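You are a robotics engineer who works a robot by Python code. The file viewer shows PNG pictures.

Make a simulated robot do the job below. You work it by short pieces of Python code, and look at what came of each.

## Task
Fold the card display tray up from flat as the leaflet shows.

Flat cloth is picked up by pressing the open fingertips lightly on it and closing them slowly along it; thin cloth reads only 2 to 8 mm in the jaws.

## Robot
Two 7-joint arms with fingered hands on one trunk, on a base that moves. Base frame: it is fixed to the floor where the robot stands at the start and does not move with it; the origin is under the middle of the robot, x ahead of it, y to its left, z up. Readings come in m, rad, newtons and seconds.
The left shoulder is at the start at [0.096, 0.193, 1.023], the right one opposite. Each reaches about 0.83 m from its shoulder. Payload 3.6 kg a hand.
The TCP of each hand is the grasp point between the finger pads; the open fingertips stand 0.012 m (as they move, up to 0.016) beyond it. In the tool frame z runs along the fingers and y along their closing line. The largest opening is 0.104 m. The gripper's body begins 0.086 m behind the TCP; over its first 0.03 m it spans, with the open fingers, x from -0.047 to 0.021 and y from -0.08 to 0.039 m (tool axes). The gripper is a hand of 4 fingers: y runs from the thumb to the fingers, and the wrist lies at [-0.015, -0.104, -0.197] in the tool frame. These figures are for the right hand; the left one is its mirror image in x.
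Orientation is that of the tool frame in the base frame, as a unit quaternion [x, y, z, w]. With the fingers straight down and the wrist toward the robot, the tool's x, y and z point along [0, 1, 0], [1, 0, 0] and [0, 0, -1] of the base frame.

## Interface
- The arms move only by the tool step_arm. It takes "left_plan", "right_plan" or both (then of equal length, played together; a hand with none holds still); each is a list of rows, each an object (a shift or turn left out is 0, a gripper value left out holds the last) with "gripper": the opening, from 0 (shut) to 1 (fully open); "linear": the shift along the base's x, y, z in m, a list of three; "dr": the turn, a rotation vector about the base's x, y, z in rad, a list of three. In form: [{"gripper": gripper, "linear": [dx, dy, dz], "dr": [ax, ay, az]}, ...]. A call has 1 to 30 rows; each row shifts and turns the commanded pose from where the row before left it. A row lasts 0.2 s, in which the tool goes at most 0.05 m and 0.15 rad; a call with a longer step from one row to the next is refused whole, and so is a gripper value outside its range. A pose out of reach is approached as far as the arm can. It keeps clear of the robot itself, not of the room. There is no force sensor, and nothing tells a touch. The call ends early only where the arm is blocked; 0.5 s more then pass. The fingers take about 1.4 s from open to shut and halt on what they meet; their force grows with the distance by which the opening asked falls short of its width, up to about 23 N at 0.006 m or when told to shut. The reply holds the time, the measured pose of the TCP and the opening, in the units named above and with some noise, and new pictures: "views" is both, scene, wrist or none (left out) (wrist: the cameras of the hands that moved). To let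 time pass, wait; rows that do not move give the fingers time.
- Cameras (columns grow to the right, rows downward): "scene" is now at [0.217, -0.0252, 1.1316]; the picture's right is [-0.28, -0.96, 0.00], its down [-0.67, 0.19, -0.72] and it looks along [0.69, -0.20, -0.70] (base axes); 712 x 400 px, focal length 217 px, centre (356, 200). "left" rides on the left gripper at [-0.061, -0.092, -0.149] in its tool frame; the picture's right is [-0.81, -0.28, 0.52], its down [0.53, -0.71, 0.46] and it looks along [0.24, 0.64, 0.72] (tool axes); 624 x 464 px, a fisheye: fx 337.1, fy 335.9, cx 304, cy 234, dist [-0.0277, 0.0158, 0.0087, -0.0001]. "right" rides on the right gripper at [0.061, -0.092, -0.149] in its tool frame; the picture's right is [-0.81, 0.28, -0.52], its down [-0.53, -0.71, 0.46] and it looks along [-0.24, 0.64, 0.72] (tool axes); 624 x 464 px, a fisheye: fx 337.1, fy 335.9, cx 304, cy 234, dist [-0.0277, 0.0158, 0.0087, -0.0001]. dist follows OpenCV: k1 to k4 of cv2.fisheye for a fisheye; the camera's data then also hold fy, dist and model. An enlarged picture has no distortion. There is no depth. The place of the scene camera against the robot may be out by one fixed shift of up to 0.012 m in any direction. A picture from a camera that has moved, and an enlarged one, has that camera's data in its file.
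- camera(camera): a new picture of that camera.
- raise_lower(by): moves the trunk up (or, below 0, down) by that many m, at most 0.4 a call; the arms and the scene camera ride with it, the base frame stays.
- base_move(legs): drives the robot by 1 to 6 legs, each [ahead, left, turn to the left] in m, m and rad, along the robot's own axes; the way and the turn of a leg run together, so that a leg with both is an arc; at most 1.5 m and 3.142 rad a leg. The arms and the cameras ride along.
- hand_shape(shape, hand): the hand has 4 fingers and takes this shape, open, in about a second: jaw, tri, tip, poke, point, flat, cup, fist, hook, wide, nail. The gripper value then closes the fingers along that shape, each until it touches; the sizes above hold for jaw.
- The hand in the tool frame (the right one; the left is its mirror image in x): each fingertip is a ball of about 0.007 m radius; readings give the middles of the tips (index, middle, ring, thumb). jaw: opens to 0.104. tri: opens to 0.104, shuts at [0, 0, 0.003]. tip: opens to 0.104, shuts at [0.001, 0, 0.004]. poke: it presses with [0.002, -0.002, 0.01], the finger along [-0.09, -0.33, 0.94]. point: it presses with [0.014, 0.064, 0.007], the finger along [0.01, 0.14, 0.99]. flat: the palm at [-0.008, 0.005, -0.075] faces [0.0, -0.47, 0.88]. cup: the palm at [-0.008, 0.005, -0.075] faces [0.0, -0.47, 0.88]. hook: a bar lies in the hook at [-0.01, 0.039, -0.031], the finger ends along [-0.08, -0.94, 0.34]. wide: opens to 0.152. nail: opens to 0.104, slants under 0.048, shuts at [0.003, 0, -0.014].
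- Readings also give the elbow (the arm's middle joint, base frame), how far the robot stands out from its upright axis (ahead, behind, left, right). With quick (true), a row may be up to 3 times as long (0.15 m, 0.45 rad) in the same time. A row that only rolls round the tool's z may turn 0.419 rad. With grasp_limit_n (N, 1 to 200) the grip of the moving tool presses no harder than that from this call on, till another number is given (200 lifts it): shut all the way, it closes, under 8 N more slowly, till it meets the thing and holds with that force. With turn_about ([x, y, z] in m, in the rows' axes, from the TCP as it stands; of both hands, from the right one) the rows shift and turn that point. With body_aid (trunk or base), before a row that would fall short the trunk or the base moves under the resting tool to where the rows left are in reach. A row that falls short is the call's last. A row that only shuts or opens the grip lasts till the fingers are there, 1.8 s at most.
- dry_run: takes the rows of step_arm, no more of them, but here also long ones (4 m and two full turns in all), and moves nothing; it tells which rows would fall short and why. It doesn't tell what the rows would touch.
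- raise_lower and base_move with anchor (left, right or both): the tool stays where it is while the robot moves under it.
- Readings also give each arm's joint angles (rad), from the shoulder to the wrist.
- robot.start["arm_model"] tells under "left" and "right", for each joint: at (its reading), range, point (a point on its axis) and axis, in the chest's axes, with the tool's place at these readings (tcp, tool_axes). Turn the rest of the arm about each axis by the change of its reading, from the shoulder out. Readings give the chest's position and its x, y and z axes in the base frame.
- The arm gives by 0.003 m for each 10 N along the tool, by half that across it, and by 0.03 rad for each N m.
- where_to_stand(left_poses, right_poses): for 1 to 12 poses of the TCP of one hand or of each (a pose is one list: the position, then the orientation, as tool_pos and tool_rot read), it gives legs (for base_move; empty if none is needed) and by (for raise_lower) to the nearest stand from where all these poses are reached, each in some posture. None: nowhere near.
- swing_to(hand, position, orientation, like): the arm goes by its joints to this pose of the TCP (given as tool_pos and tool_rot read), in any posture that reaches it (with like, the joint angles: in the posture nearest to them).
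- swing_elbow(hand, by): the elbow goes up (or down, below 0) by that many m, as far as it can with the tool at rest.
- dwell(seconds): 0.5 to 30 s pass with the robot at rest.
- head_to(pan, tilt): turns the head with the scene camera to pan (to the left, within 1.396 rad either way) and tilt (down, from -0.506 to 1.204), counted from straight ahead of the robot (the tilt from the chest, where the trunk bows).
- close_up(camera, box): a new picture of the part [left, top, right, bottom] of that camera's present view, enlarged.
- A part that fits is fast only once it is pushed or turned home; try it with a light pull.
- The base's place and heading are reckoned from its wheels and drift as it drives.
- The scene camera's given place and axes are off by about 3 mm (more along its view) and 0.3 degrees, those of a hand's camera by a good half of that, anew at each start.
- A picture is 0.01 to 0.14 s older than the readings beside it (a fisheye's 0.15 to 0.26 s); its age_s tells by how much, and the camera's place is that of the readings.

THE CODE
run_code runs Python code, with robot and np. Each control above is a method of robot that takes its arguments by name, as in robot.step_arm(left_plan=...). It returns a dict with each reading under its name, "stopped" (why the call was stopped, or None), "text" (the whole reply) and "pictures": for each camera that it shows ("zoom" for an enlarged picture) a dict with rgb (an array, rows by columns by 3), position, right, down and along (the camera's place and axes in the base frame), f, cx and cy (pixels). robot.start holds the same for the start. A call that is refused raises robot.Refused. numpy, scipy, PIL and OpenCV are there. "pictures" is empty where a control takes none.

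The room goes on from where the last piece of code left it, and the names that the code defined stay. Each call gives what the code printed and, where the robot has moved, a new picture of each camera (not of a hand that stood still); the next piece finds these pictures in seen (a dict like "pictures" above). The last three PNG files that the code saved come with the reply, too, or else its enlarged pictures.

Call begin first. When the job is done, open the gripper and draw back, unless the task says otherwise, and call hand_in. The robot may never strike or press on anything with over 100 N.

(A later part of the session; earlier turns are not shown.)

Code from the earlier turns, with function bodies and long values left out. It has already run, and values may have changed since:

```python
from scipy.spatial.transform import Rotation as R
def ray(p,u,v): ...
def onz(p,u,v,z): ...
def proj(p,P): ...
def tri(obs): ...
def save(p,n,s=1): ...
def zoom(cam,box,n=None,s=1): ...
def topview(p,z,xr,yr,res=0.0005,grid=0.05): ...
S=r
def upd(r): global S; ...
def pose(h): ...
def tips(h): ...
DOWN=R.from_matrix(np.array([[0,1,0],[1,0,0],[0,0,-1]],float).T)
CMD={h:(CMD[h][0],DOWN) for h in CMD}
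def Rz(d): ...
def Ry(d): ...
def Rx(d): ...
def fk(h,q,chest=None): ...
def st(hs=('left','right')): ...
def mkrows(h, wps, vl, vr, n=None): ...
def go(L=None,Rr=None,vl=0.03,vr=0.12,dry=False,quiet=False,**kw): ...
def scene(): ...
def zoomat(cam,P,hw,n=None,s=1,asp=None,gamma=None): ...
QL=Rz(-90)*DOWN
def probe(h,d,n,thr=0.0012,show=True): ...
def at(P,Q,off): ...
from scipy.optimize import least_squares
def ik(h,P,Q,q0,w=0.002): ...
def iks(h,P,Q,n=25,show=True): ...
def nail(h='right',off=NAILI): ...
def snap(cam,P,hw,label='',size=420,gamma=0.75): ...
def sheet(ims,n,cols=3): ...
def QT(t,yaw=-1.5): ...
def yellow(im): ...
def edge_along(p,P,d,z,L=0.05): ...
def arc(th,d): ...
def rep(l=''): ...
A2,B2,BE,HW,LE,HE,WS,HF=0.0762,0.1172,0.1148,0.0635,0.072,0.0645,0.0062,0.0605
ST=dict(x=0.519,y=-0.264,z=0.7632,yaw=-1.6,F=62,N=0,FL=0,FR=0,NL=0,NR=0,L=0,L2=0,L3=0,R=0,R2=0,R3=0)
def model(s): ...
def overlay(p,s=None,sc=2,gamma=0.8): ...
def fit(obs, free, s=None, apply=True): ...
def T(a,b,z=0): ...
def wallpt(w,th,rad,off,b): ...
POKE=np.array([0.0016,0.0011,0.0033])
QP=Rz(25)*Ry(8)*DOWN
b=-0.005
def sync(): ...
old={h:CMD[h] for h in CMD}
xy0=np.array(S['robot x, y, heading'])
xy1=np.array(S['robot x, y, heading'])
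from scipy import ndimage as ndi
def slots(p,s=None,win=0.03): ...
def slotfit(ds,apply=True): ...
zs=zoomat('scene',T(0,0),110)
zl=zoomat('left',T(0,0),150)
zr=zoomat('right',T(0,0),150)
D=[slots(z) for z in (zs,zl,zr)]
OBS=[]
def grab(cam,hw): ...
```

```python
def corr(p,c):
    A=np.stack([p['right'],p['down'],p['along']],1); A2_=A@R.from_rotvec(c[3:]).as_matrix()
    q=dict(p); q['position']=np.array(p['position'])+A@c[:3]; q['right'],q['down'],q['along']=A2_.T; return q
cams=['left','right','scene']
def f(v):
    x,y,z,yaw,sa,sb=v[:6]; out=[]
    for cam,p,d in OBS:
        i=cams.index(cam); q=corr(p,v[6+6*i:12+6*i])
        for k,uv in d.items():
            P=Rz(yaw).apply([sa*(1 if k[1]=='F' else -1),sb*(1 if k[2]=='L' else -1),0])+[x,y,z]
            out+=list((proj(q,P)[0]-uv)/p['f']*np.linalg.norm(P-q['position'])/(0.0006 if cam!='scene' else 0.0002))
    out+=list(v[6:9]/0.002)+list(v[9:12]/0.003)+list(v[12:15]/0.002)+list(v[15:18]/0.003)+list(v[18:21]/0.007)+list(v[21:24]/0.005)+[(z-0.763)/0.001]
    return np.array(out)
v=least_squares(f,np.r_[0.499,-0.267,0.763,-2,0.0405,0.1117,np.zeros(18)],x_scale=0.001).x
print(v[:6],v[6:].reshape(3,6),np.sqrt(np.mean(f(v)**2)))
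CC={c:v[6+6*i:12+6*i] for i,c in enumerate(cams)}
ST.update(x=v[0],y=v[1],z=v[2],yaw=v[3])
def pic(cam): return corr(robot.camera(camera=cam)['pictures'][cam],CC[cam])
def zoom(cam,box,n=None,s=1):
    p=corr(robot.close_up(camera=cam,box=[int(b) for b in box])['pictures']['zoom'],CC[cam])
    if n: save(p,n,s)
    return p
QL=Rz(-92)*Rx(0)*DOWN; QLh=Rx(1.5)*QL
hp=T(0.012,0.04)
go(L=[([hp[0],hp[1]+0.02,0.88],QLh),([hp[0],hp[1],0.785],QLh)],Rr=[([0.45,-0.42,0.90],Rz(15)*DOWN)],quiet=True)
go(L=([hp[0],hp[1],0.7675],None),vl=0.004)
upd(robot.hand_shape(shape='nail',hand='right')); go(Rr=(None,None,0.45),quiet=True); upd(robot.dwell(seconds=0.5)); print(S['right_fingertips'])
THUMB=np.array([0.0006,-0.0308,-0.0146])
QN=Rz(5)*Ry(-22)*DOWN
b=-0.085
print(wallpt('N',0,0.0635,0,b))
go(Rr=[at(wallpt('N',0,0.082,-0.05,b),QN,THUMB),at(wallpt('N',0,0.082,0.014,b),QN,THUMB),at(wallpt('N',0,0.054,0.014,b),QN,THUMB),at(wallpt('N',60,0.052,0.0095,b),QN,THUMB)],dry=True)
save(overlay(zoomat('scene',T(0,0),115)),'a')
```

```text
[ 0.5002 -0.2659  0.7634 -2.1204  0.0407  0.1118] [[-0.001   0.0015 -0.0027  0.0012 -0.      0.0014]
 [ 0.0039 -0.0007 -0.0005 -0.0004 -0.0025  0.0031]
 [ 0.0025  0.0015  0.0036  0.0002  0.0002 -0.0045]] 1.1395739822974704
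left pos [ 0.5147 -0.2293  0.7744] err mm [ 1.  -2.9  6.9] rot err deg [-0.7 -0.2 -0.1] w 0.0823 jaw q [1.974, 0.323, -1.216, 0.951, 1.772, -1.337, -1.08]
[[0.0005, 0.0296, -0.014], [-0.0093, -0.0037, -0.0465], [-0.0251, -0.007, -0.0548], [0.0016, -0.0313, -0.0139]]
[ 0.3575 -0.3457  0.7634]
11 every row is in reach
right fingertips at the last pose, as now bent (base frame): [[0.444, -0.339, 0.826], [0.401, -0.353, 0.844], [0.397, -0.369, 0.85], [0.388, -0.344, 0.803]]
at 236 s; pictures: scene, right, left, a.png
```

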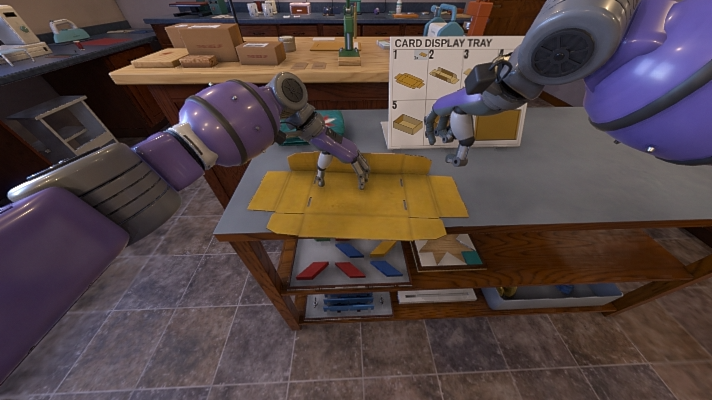

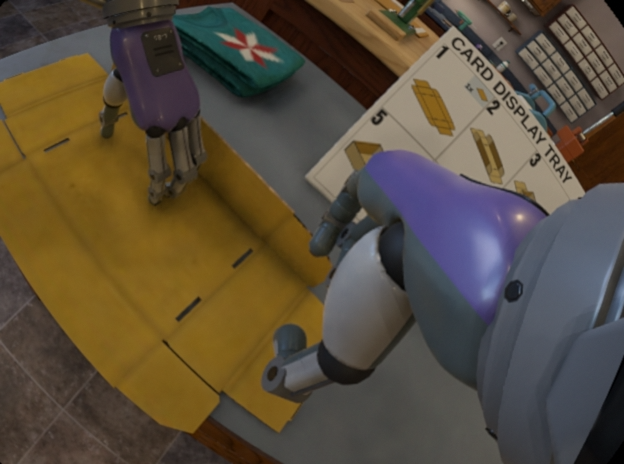

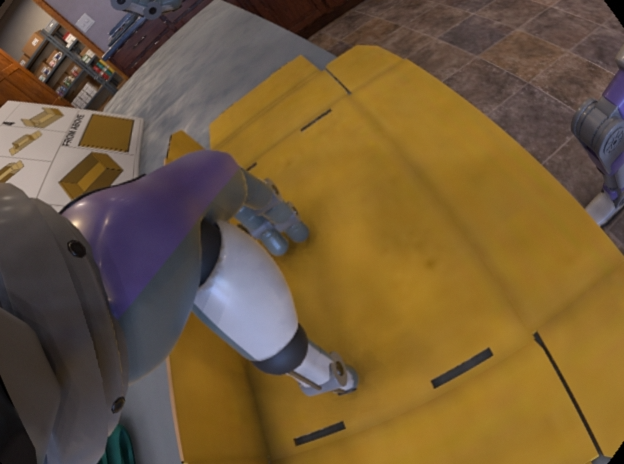

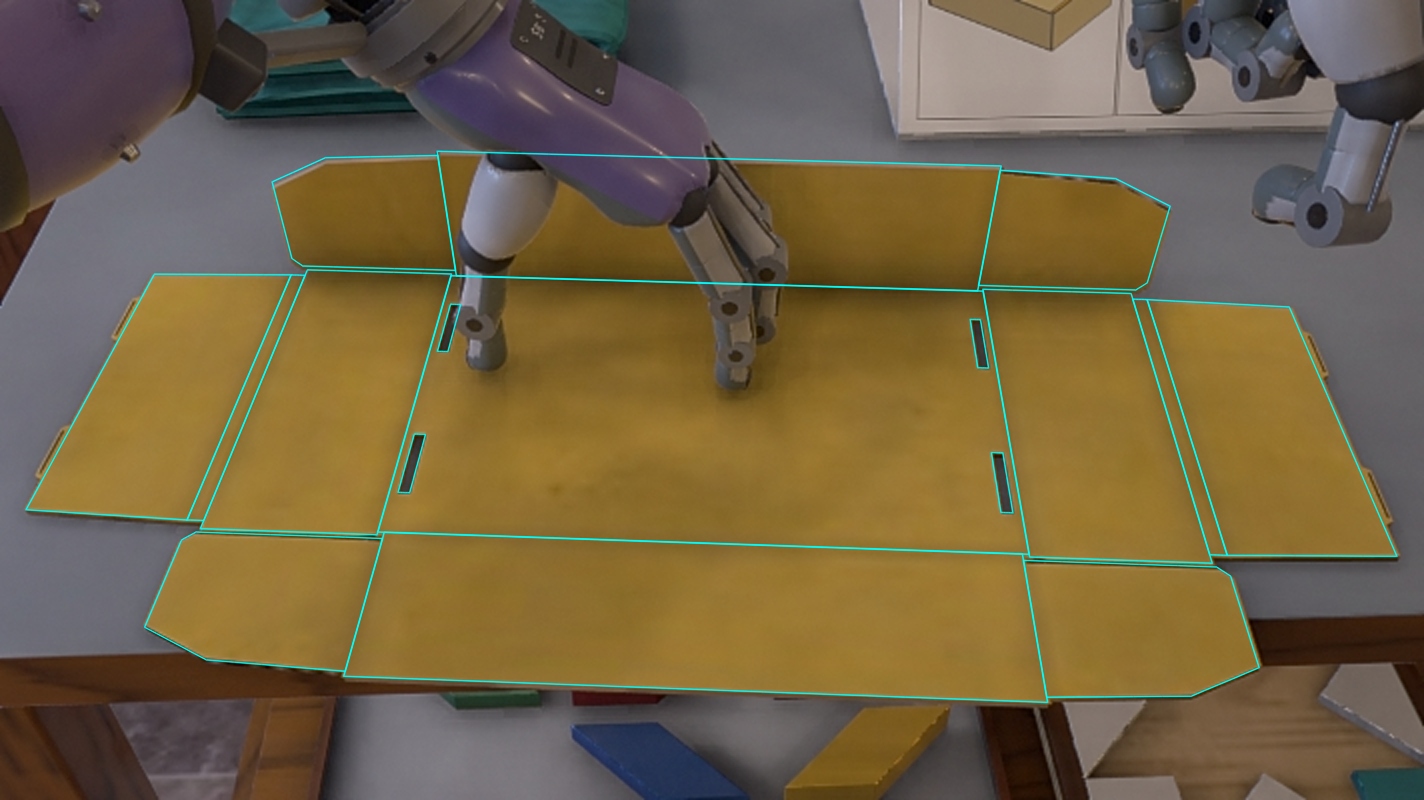

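```python
QN=Rz(5)*Ry(-27)*DOWN
go(Rr=[at(wallpt('N',0,0.082,-0.05,b),QN,THUMB),at(wallpt('N',0,0.082,0.014,b),QN,THUMB)],vl=0.015)
go(Rr=[at(wallpt('N',0,0.054,0.014,b),QN,THUMB)],vl=0.005); print(tips('right'))
save(pic('right'),'a')
go(Rr=[at(wallpt('N',th,0.052,0.0095,b),Rz(5)*Ry(t)*DOWN,THUMB) for th,t in ((5,-27),(15,-25),(28,-22),(40,-20))],vl=0.005)
ST['N']=40; save(overlay(zoomat('scene',T(0,0),115)),'b')
```

```text
right pos [ 0.3744 -0.3402  0.7482] err mm [ 1.4  2.4 -2.2] rot err deg [-0.  -0.   0.1] w 0.0467 nail q [1.674, 0.81, -1.625, 2.403, -0.124, -1.522, 1.567]
right pos [ 0.4015 -0.3404  0.7506] err mm [0.5 3.2 0.2] rot err deg [0.  0.1 0.2] w 0.0467 nail q [1.707, 0.806, -1.602, 2.323, -0.072, -1.442, 1.559]
[[ 0.4214 -0.3381  0.7765]
 [ 0.3781 -0.3519  0.7904]
 [ 0.3728 -0.3682  0.7963]
 [ 0.3673 -0.3419  0.7488]]
right pos [ 0.4091 -0.3428  0.783 ] err mm [ 0.2  1.2 -3.4] rot err deg [ 0.2 -0.2 -0.3] w 0.0461 nail q [1.827, 0.806, -1.506, 2.325, 0.241, -1.459, 1.473]
at 243 s; pictures: scene, right, left, a.png, b.png
```

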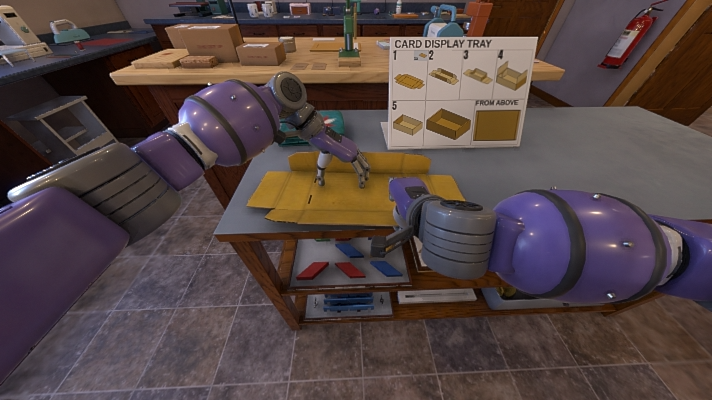

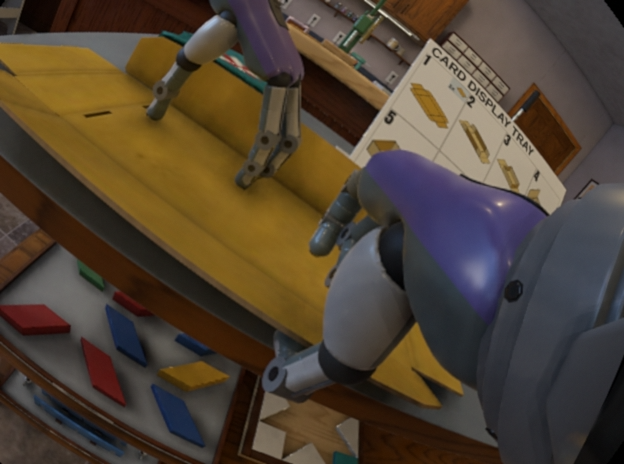

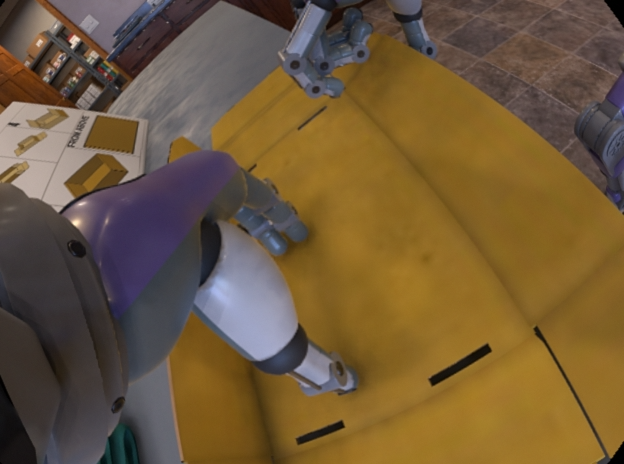

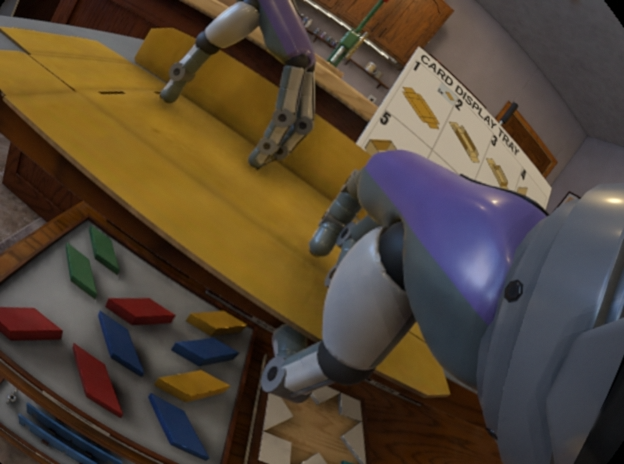

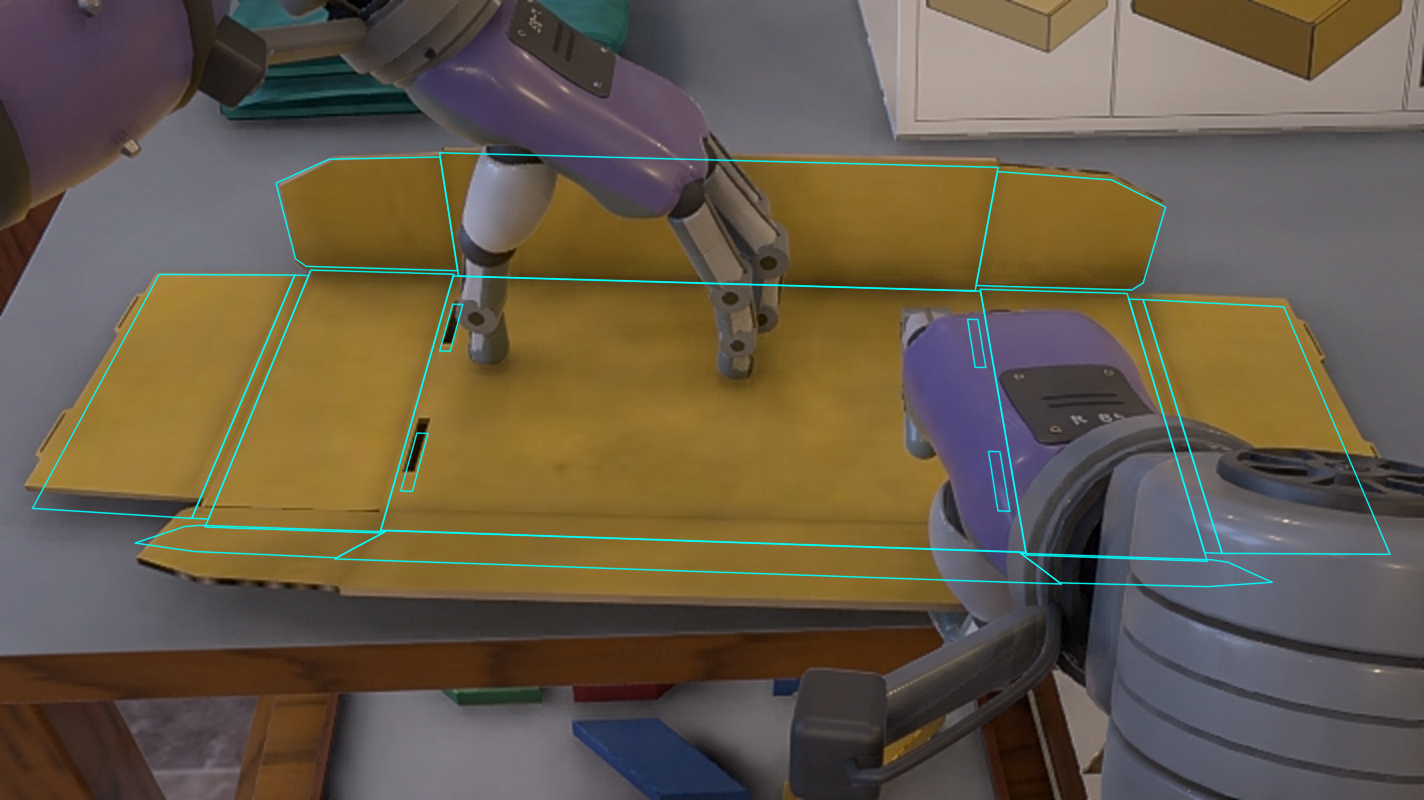

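```python
st(['left']); print(S['left_fingertips'])
go(L=(CMD['left'][0]+[0,0,-0.002],None),vl=0.002)
go(Rr=[at(wallpt('N',th,0.052,0.0095,b),Rz(5)*Ry(t)*DOWN,THUMB) for th,t in ((52,-18),(65,-15),(78,-12))],vl=0.005)
ST['N']=75; save(overlay(zoomat('scene',T(0,0),115)),'b'); save(overlay(pic('left')),'a')
```

```text
left pos [ 0.516  -0.2274  0.7781] err mm [ 2.3 -1.  10.6] rot err deg [-1.6 -0.5  0.2] w 0.0832 jaw q [1.97, 0.326, -1.208, 0.948, 1.78, -1.333, -1.086]
[[-0.0053, 0.0484, 0.0029], [0.0122, 0.049, 0.0037], [0.0276, 0.0493, -0.0005], [0.0, -0.0503, 0.0029]]
left pos [ 0.517  -0.2274  0.7789] err mm [ 3.3 -1.  13.4] rot err deg [-1.7 -0.5  0.3] w 0.0843 jaw q [1.969, 0.326, -1.206, 0.946, 1.78, -1.332, -1.089]
right pos [ 0.4341 -0.3445  0.8018] err mm [ 0.2  0.5 -2.6] rot err deg [ 0.4 -0.4  0.2] w 0.047 nail q [1.918, 0.773, -1.417, 2.187, 0.538, -1.419, 1.34]
at 246 s; pictures: scene, right, b.png, a.png
```

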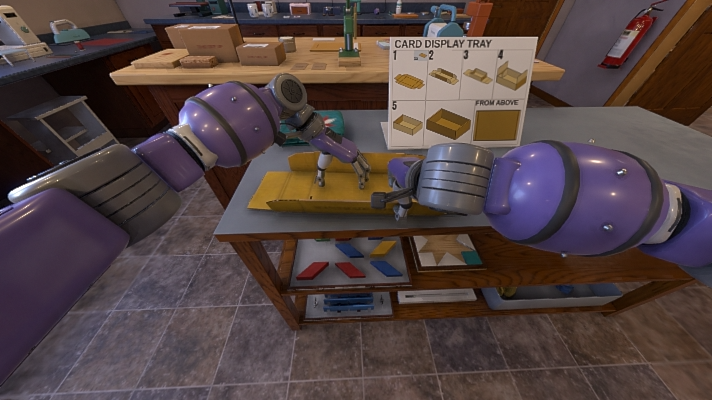

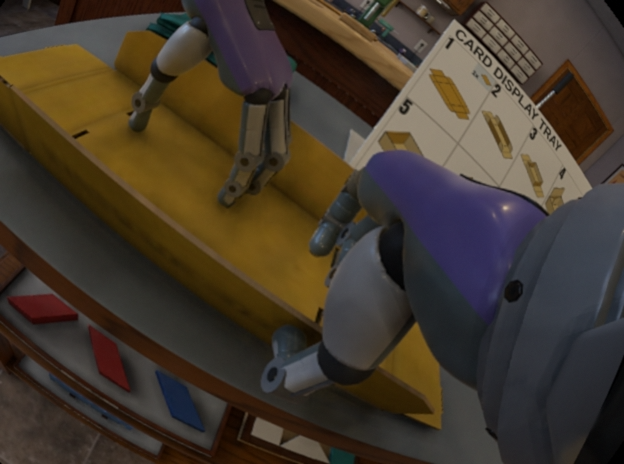

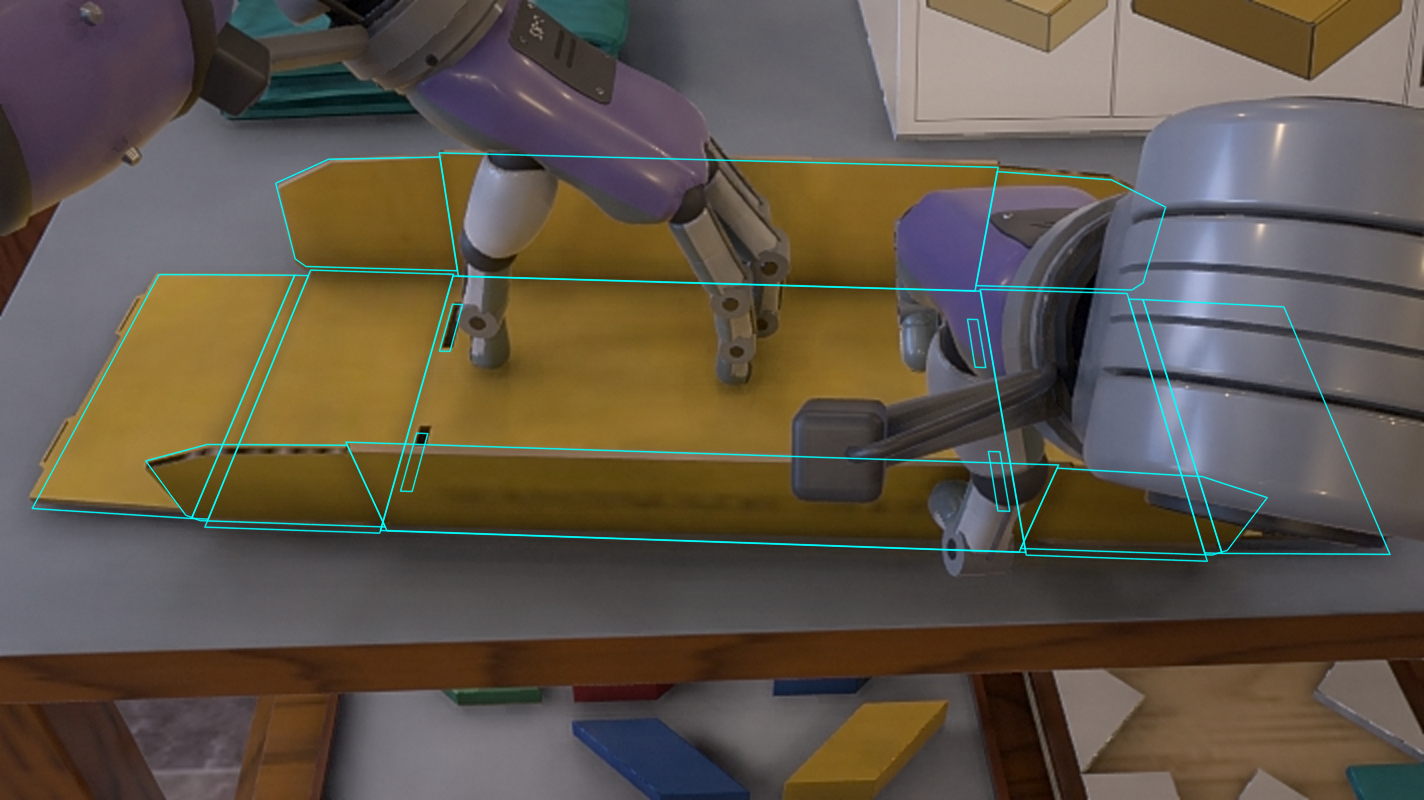

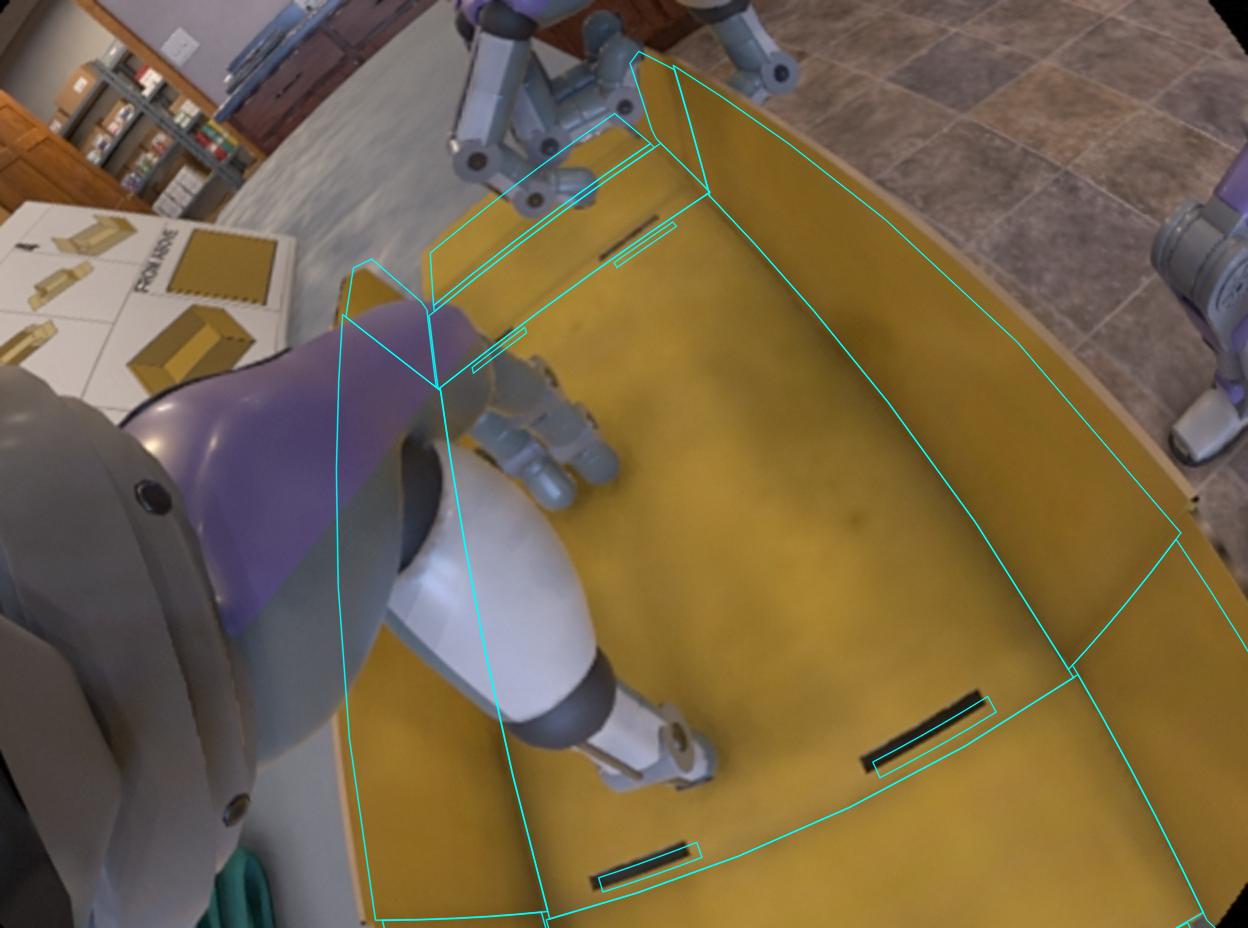

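```python
go(Rr=[at(wallpt('N',th,0.051,0.0095,b),Rz(5)*Ry(t)*DOWN,THUMB) for th,t in ((92,-12),(106,-12),(120,-12),(131,-12))],vl=0.005)
upd(robot.dwell(seconds=0.5))
ST['N']=130; save(overlay(zoomat('scene',T(0,0),115)),'b'); pl=pic('left'); save(overlay(pl),'a')
```

```text
right pos [ 0.4795 -0.3439  0.8008] err mm [-0.8  2.8  0.5] rot err deg [ 0.5 -0.2  0. ] w 0.0461 nail q [1.946, 0.724, -1.417, 2.005, 0.576, -1.311, 1.264]
at 250 s; pictures: scene, right, b.png, a.png
```

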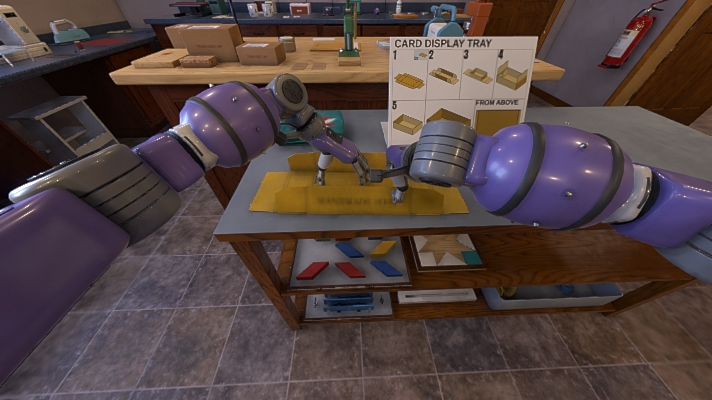

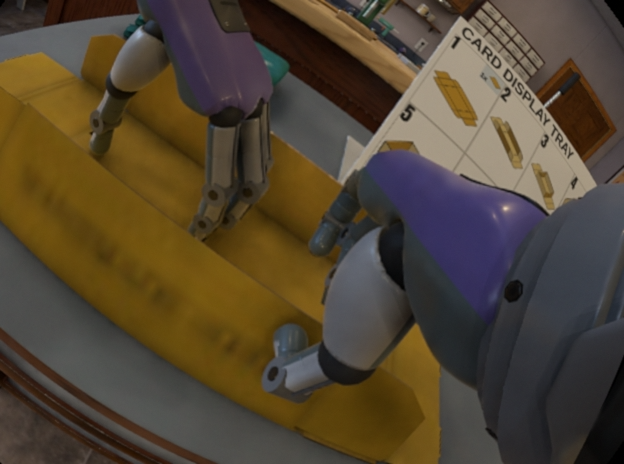

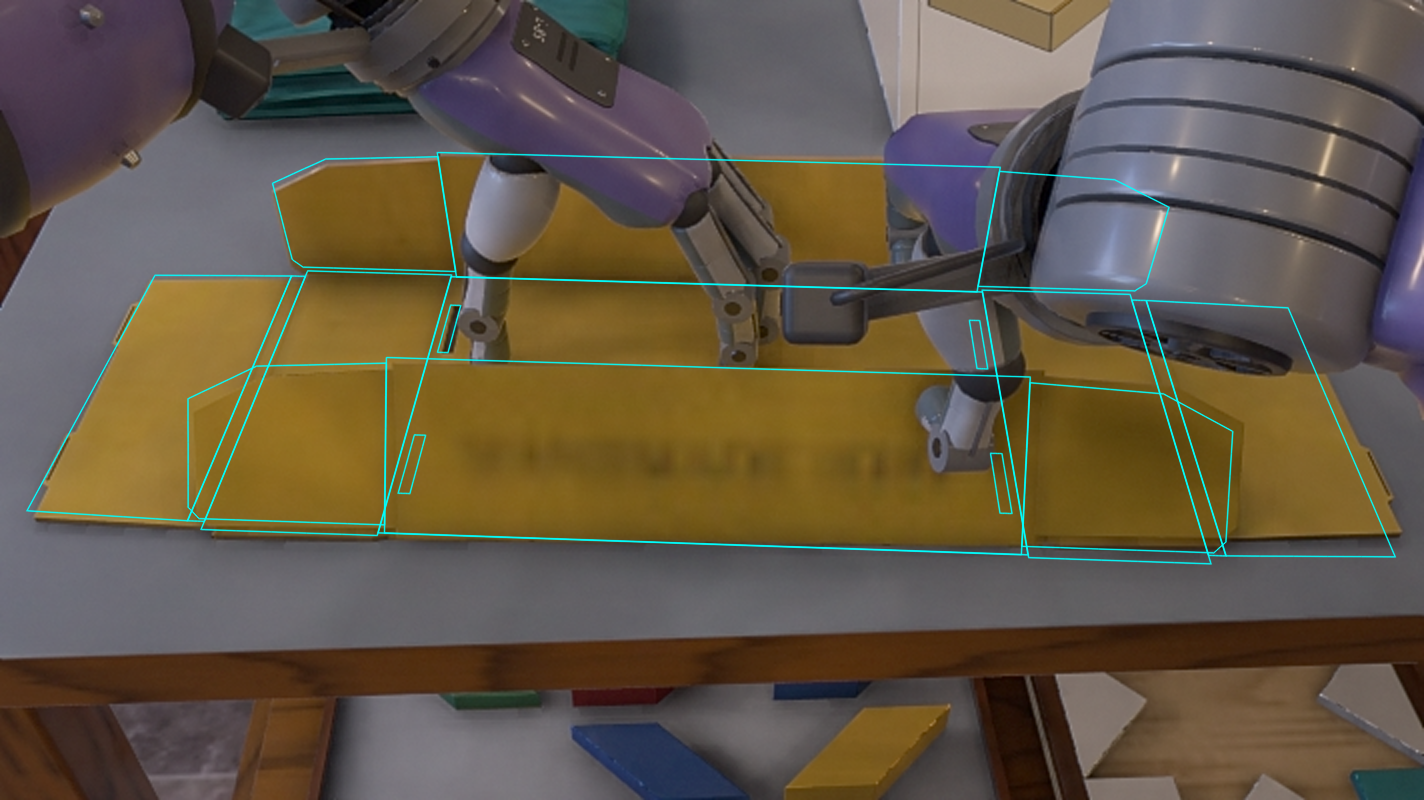

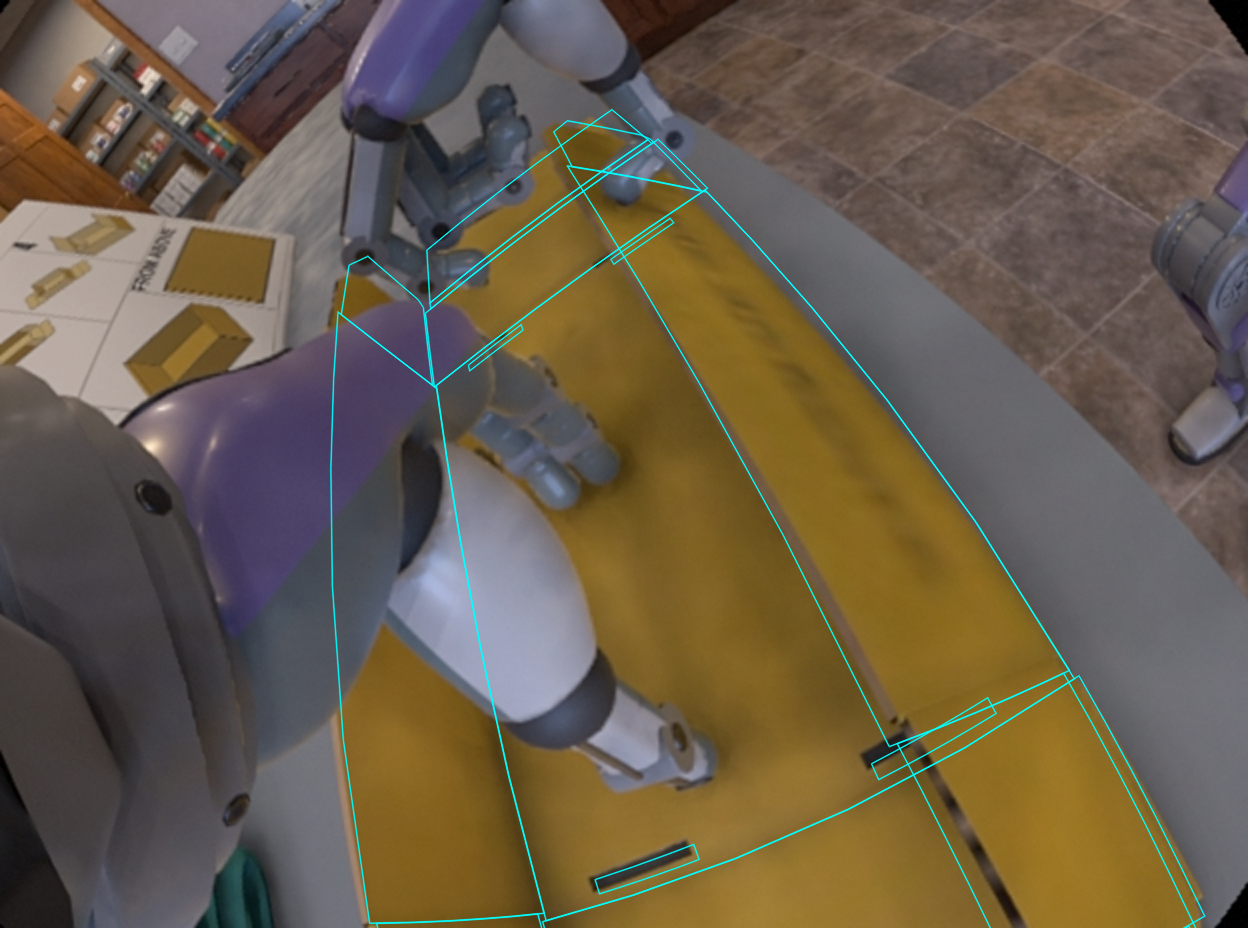

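```python
go(Rr=[at(wallpt('N',137,0.052,0.0095,b),Rz(5)*Ry(-12)*DOWN,THUMB)],vl=0.003)
go(Rr=[at(wallpt('N',th,rad,0.0095,b),Rz(5)*Ry(-12)*DOWN,THUMB) for th,rad in ((120,0.053),(100,0.053),(80,0.054),(74,0.06),(78,0.11))],vl=0.008,quiet=True)
go(L=[(CMD['left'][0]+[0,0,0.012],None)],vl=0.004,quiet=True)
go(L=[(CMD['left'][0]+[0,0,0.09],None),([0.52,-0.10,0.90],Rz(-70)*DOWN)],Rr=[([0.47,-0.38,0.90],Rz(30)*DOWN),([0.52,-0.43,0.90],Rz(70)*DOWN)])
def measure(hw=200,cs=('left','right','scene')):
    upd(robot.dwell(seconds=0.8)); Z={c:zoomat(c,T(0,0),hw if c!='scene' else 115) for c in cs}
    D=[slots(z) for z in Z.values()]; print([list(d) for d in D]); slotfit(D); return Z
ST['N']=90; Z=measure()
save(overlay(Z['left']),'a'); save(overlay(Z['right']),'b')
```

```text
right pos [ 0.485  -0.3446  0.799 ] err mm [-0.6  2.3  1. ] rot err deg [0.1 0.3 0.1] w 0.0468 nail q [1.948, 0.714, -1.417, 1.977, 0.586, -1.304, 1.244]
left pos [ 0.521  -0.0989  0.9031] err mm [1.  1.1 3.1] rot err deg [ 0.  -0.1  0. ] w 0.0828 jaw q [2.122, 0.656, -1.119, 1.18, 1.772, -1.419, -0.714]
right pos [ 0.5216 -0.4296  0.8985] err mm [ 1.6  0.4 -1.5] rot err deg [-0.2 -0.3 -0.1] w 0.0463 nail q [2.114, 0.677, -1.124, 1.185, 1.777, -1.41, -0.728]
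[['sFL', 'sFR', 'sNL', 'sNR'], ['sFL', 'sFR', 'sNL', 'sNR'], ['sFL', 'sFR']]
pose [ 0.5034 -0.2685] -0.32 n 10 res [[-0.6, -0.6], [-1.4, -0.1], [0.2, -0.6], [0.3, 0.0], [0.3, 0.7], [0.7, 0.2], [1.5, 0.0], [1.1, -0.1], [-1.2, 0.1], [-0.9, 0.4]]
at 259 s; pictures: scene, right, left, a.png, b.png
```

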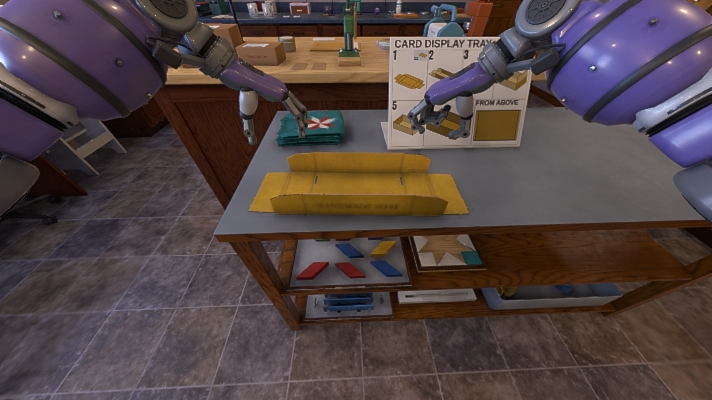

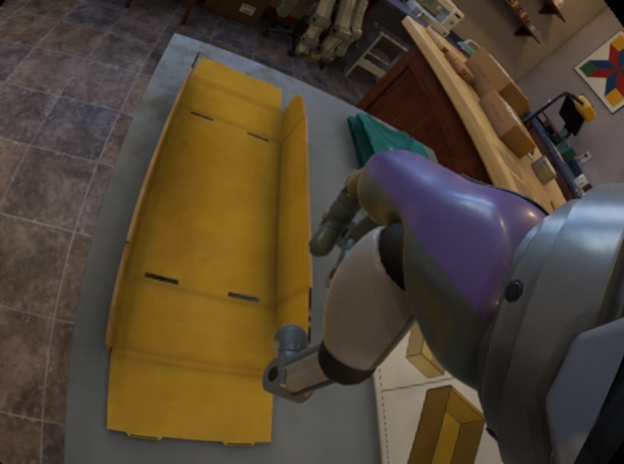

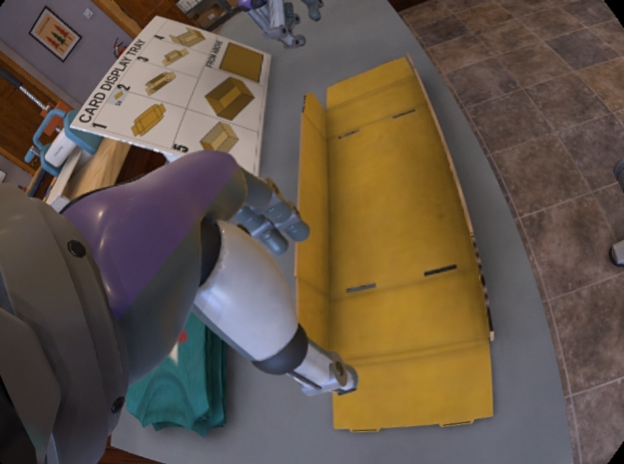

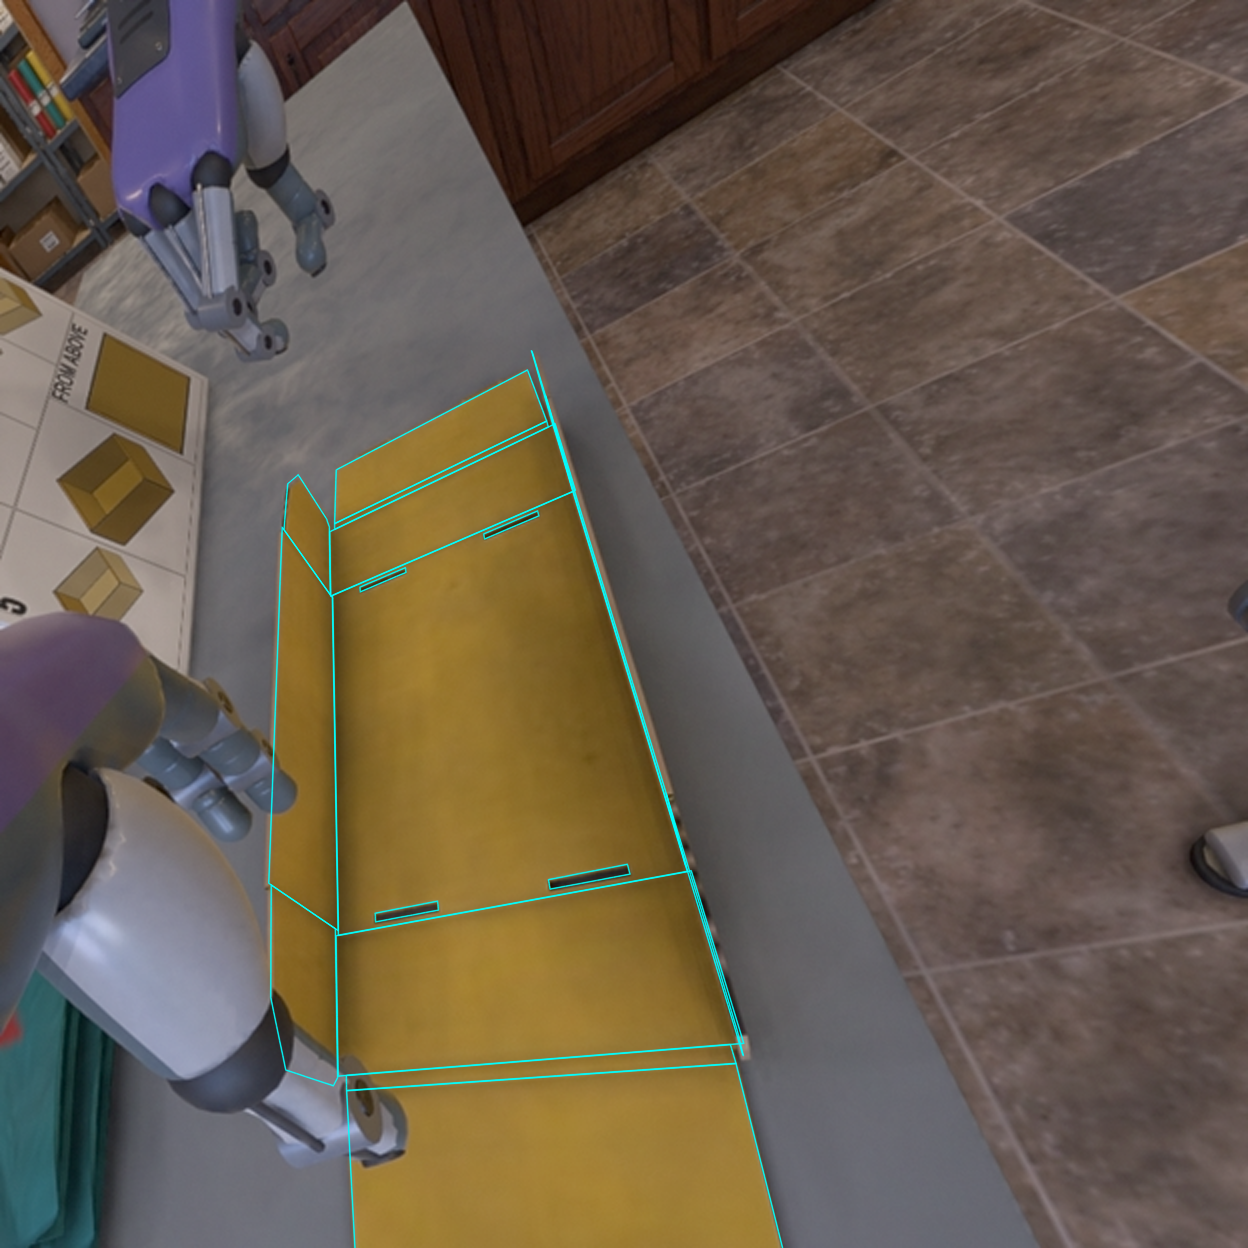

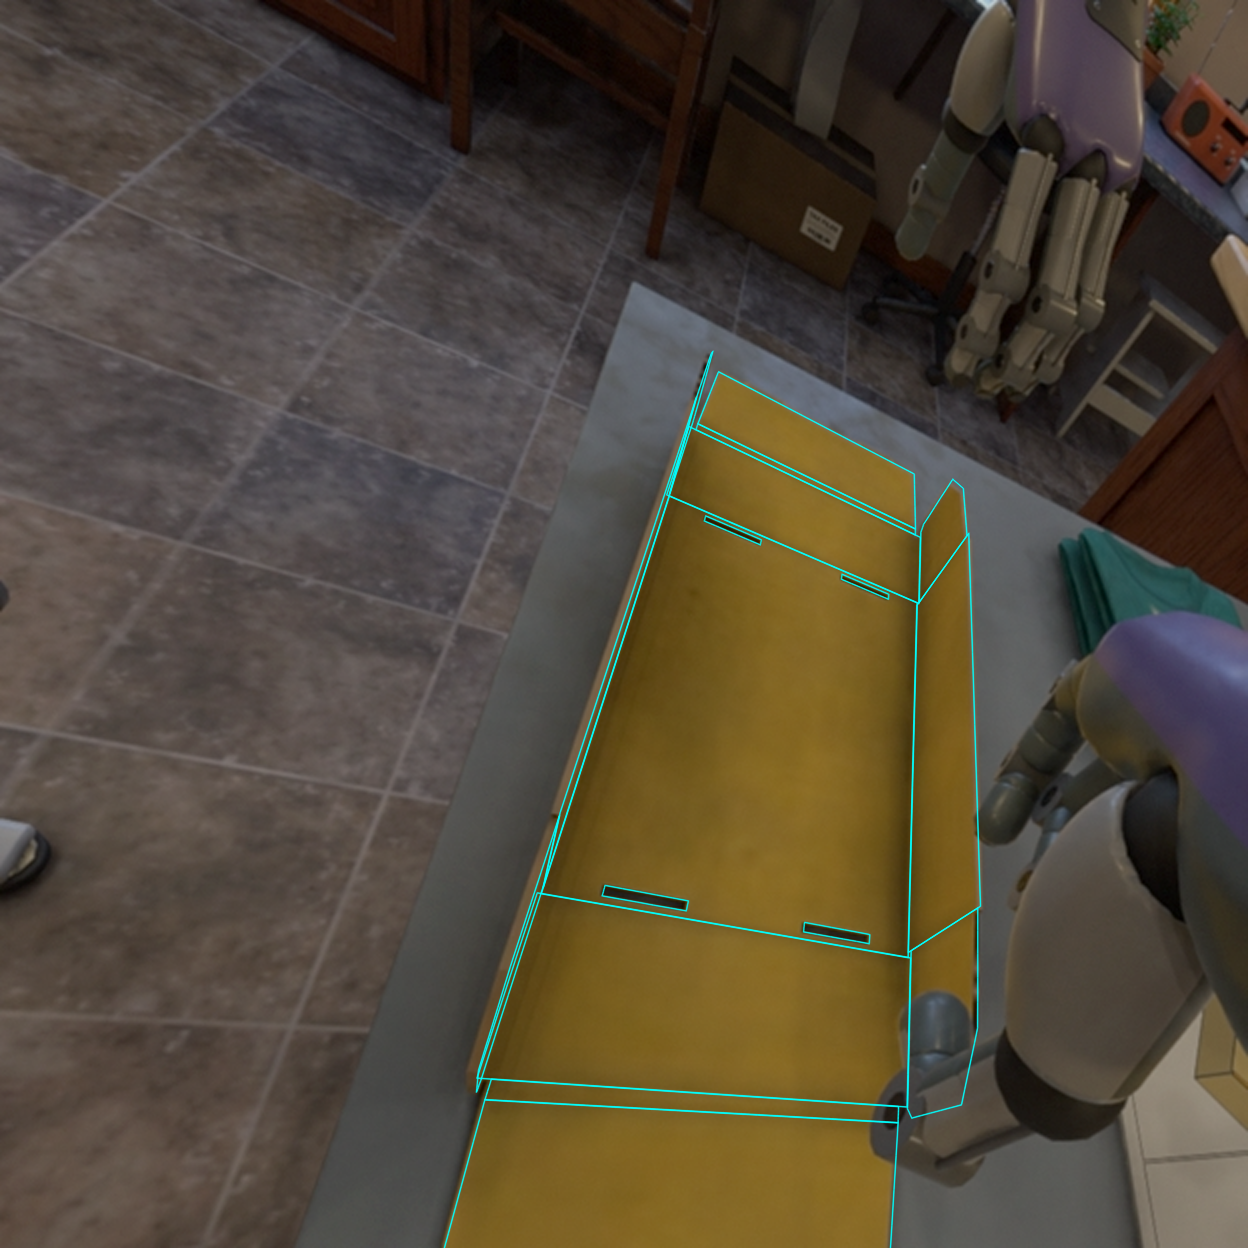

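```python
ST.update(N=89,F=90.5)
def HQ(h,yaw=90,tilt=0):
    # hand pointing inward from its own side; tilt>0 lowers the fingers against the thumb
    s=1 if h=='right' else -1
    return Rz(ST['yaw']+s*yaw)*Ry(tilt)*DOWN
def G(h,*wps,**kw): return go(**{('L' if h=='left' else 'Rr'):list(wps)},**kw)
def mir(h,v): return np.array(v)*([1,1,1] if h=='right' else [-1,1,1])
def hold(h,a=-0.008,b=0.05,g=0.7,z=0.7675):
    s=1 if h=='left' else -1; P=T(a,s*b); Q=HQ(h,90,1.5)
    G(h,([P[0],P[1],max(0.86,min(CMD[h][0][2],0.9))],Q,g),quiet=True); G(h,([P[0],P[1],0.785],Q),vl=0.015,quiet=True); G(h,([P[0],P[1],z],Q),vl=0.004)
def unhold(h,up=0.11):
    G(h,(CMD[h][0]+[0,0,0.012],None),vl=0.004,quiet=True); G(h,(CMD[h][0]+[0,0,up],None),vl=0.02,quiet=True)
def earpt(w,e,ph,rad=0.046,off=0.0085,z=0.047):
    sa=1 if w=='F' else -1; sb=1 if e=='L' else -1; f=np.radians(ph)
    return T(sa*(A2-rad*np.sin(f)+off*np.cos(f)),sb*(BE+rad*np.cos(f)+off*np.sin(f)),z)
upd(robot.hand_shape(shape='poke',hand='right'))
hold('left')
QE=HQ('right',90,-6)
wp=[at(earpt('F','R',0,off=0.02,z=0.11),QE,POKE),at(earpt('F','R',0,off=0.02),QE,POKE)]
G('right',*wp,*[at(earpt('F','R',p),QE,POKE) for p in (0,45,90,130)],dry=True)
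```

```text
left pos [ 0.4964 -0.2181  0.7748] err mm [0.8 0.4 7.3] rot err deg [-0.5 -0.3 -0.3] w 0.0752 jaw q [1.941, 0.419, -1.215, 1.131, 1.751, -1.304, -0.979]
13 right hand would fall short: row 2, 3 (row 2: the arm is stretched; short by 0.004 m and 0.017 rad; another posture of the arm reaches the last pose; with body_aid the robot looks for a place from which the rows are in reach)
right fingertips at the last pose, as now bent (base frame): [[0.539, -0.36, 0.81], [0.55, -0.369, 0.859], [0.566, -0.373, 0.867], [0.535, -0.367, 0.853]]
at 266 s; pictures: scene, right, left
```

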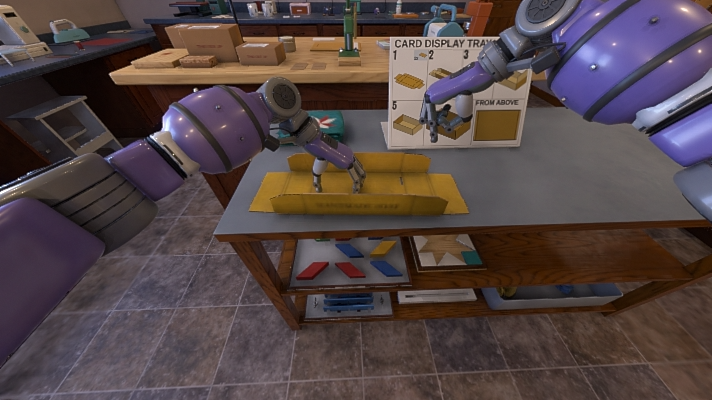

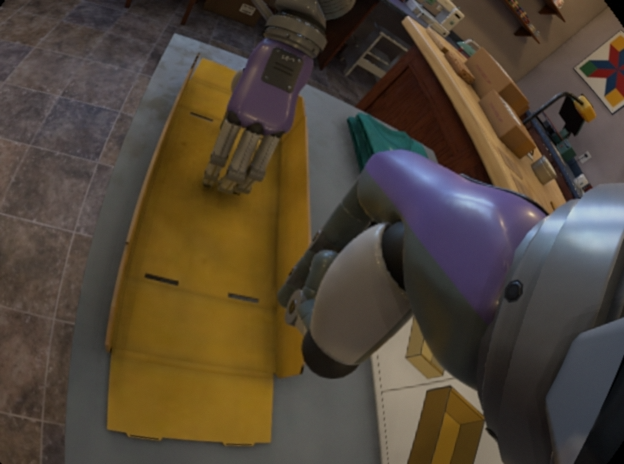

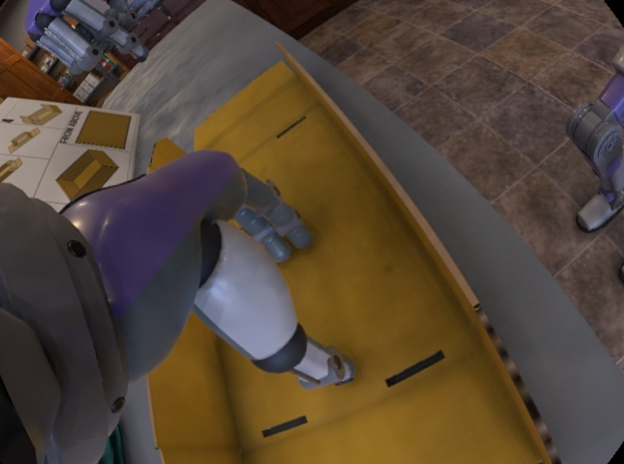

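```python
unhold('left',0.12)
go(L=([0.42,-0.10,0.90],Rz(-70)*DOWN),Rr=([0.42,-0.43,0.90],Rz(70)*DOWN),quiet=True)
def base(leg):
    old={h:CMD[h] for h in CMD}; xy0=np.array(S['robot x, y, heading'])
    r=upd(robot.base_move(legs=[leg])); xy1=np.array(S['robot x, y, heading']); print(xy0,xy1,r['stopped'])
    Rd=Rz(np.degrees(xy1[2]-xy0[2]))
    for h in CMD: CMD[h]=(Rd.apply(old[h][0]-np.r_[xy0[:2],0])+np.r_[xy1[:2],0],Rd*old[h][1])
base([0.10,0,0]); upd(robot.head_to(pan=0,tilt=0.9)); st()
Z=measure()
hold('left')
QE=HQ('right',90,-6)
wp=[at(earpt('F','R',0,off=0.02,z=0.11),QE,POKE),at(earpt('F','R',0,off=0.02),QE,POKE)]
G('right',*wp,*[at(earpt('F','R',p),QE,POKE) for p in (0,45,90,130)],dry=True)
save(overlay(zoomat('scene',T(0,0),135)),'b')
```

```text
[-0.1145 -0.262   0.002 ] [-0.0183 -0.2605  0.002 ] None
left pos [ 0.5178 -0.0985  0.9004] err mm [1.6 0.  0.4] rot err deg [ 0.2  0.  -0.1] w 0.0761 jaw q [2.061, 0.944, -1.121, 1.731, 1.813, -1.328, -0.454]
right pos [ 0.5208 -0.4265  0.8985] err mm [ 4.6  2.  -1.5] rot err deg [-0.4 -0.1 -0.2] w 0.0 poke q [2.068, 0.956, -1.134, 1.724, 1.819, -1.319, -0.463]
[['sFL', 'sFR', 'sNL', 'sNR'], ['sFL', 'sFR', 'sNL', 'sNR'], ['sFL', 'sFR']]
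pose [ 0.5033 -0.269 ] -0.26 n 10 res [[-1.0, 0.4], [-1.5, 2.5], [0.3, 0.2], [0.5, 2.5], [-0.6, -1.3], [-0.3, -0.8], [0.9, -1.8], [0.6, -1.1], [0.5, -0.4], [0.6, -0.2]]
left pos [ 0.4978 -0.2228  0.7751] err mm [ 2.2 -3.8  7.6] rot err deg [-0.8 -0.2 -0.1] w 0.0752 jaw q [1.874, 0.654, -1.257, 1.686, 1.686, -1.182, -0.658]
13 every row is in reach
right fingertips at the last pose, as now bent (base frame): [[0.542, -0.36, 0.809], [0.553, -0.369, 0.859], [0.569, -0.373, 0.866], [0.538, -0.367, 0.853]]
at 278 s; pictures: scene, left, b.png
```

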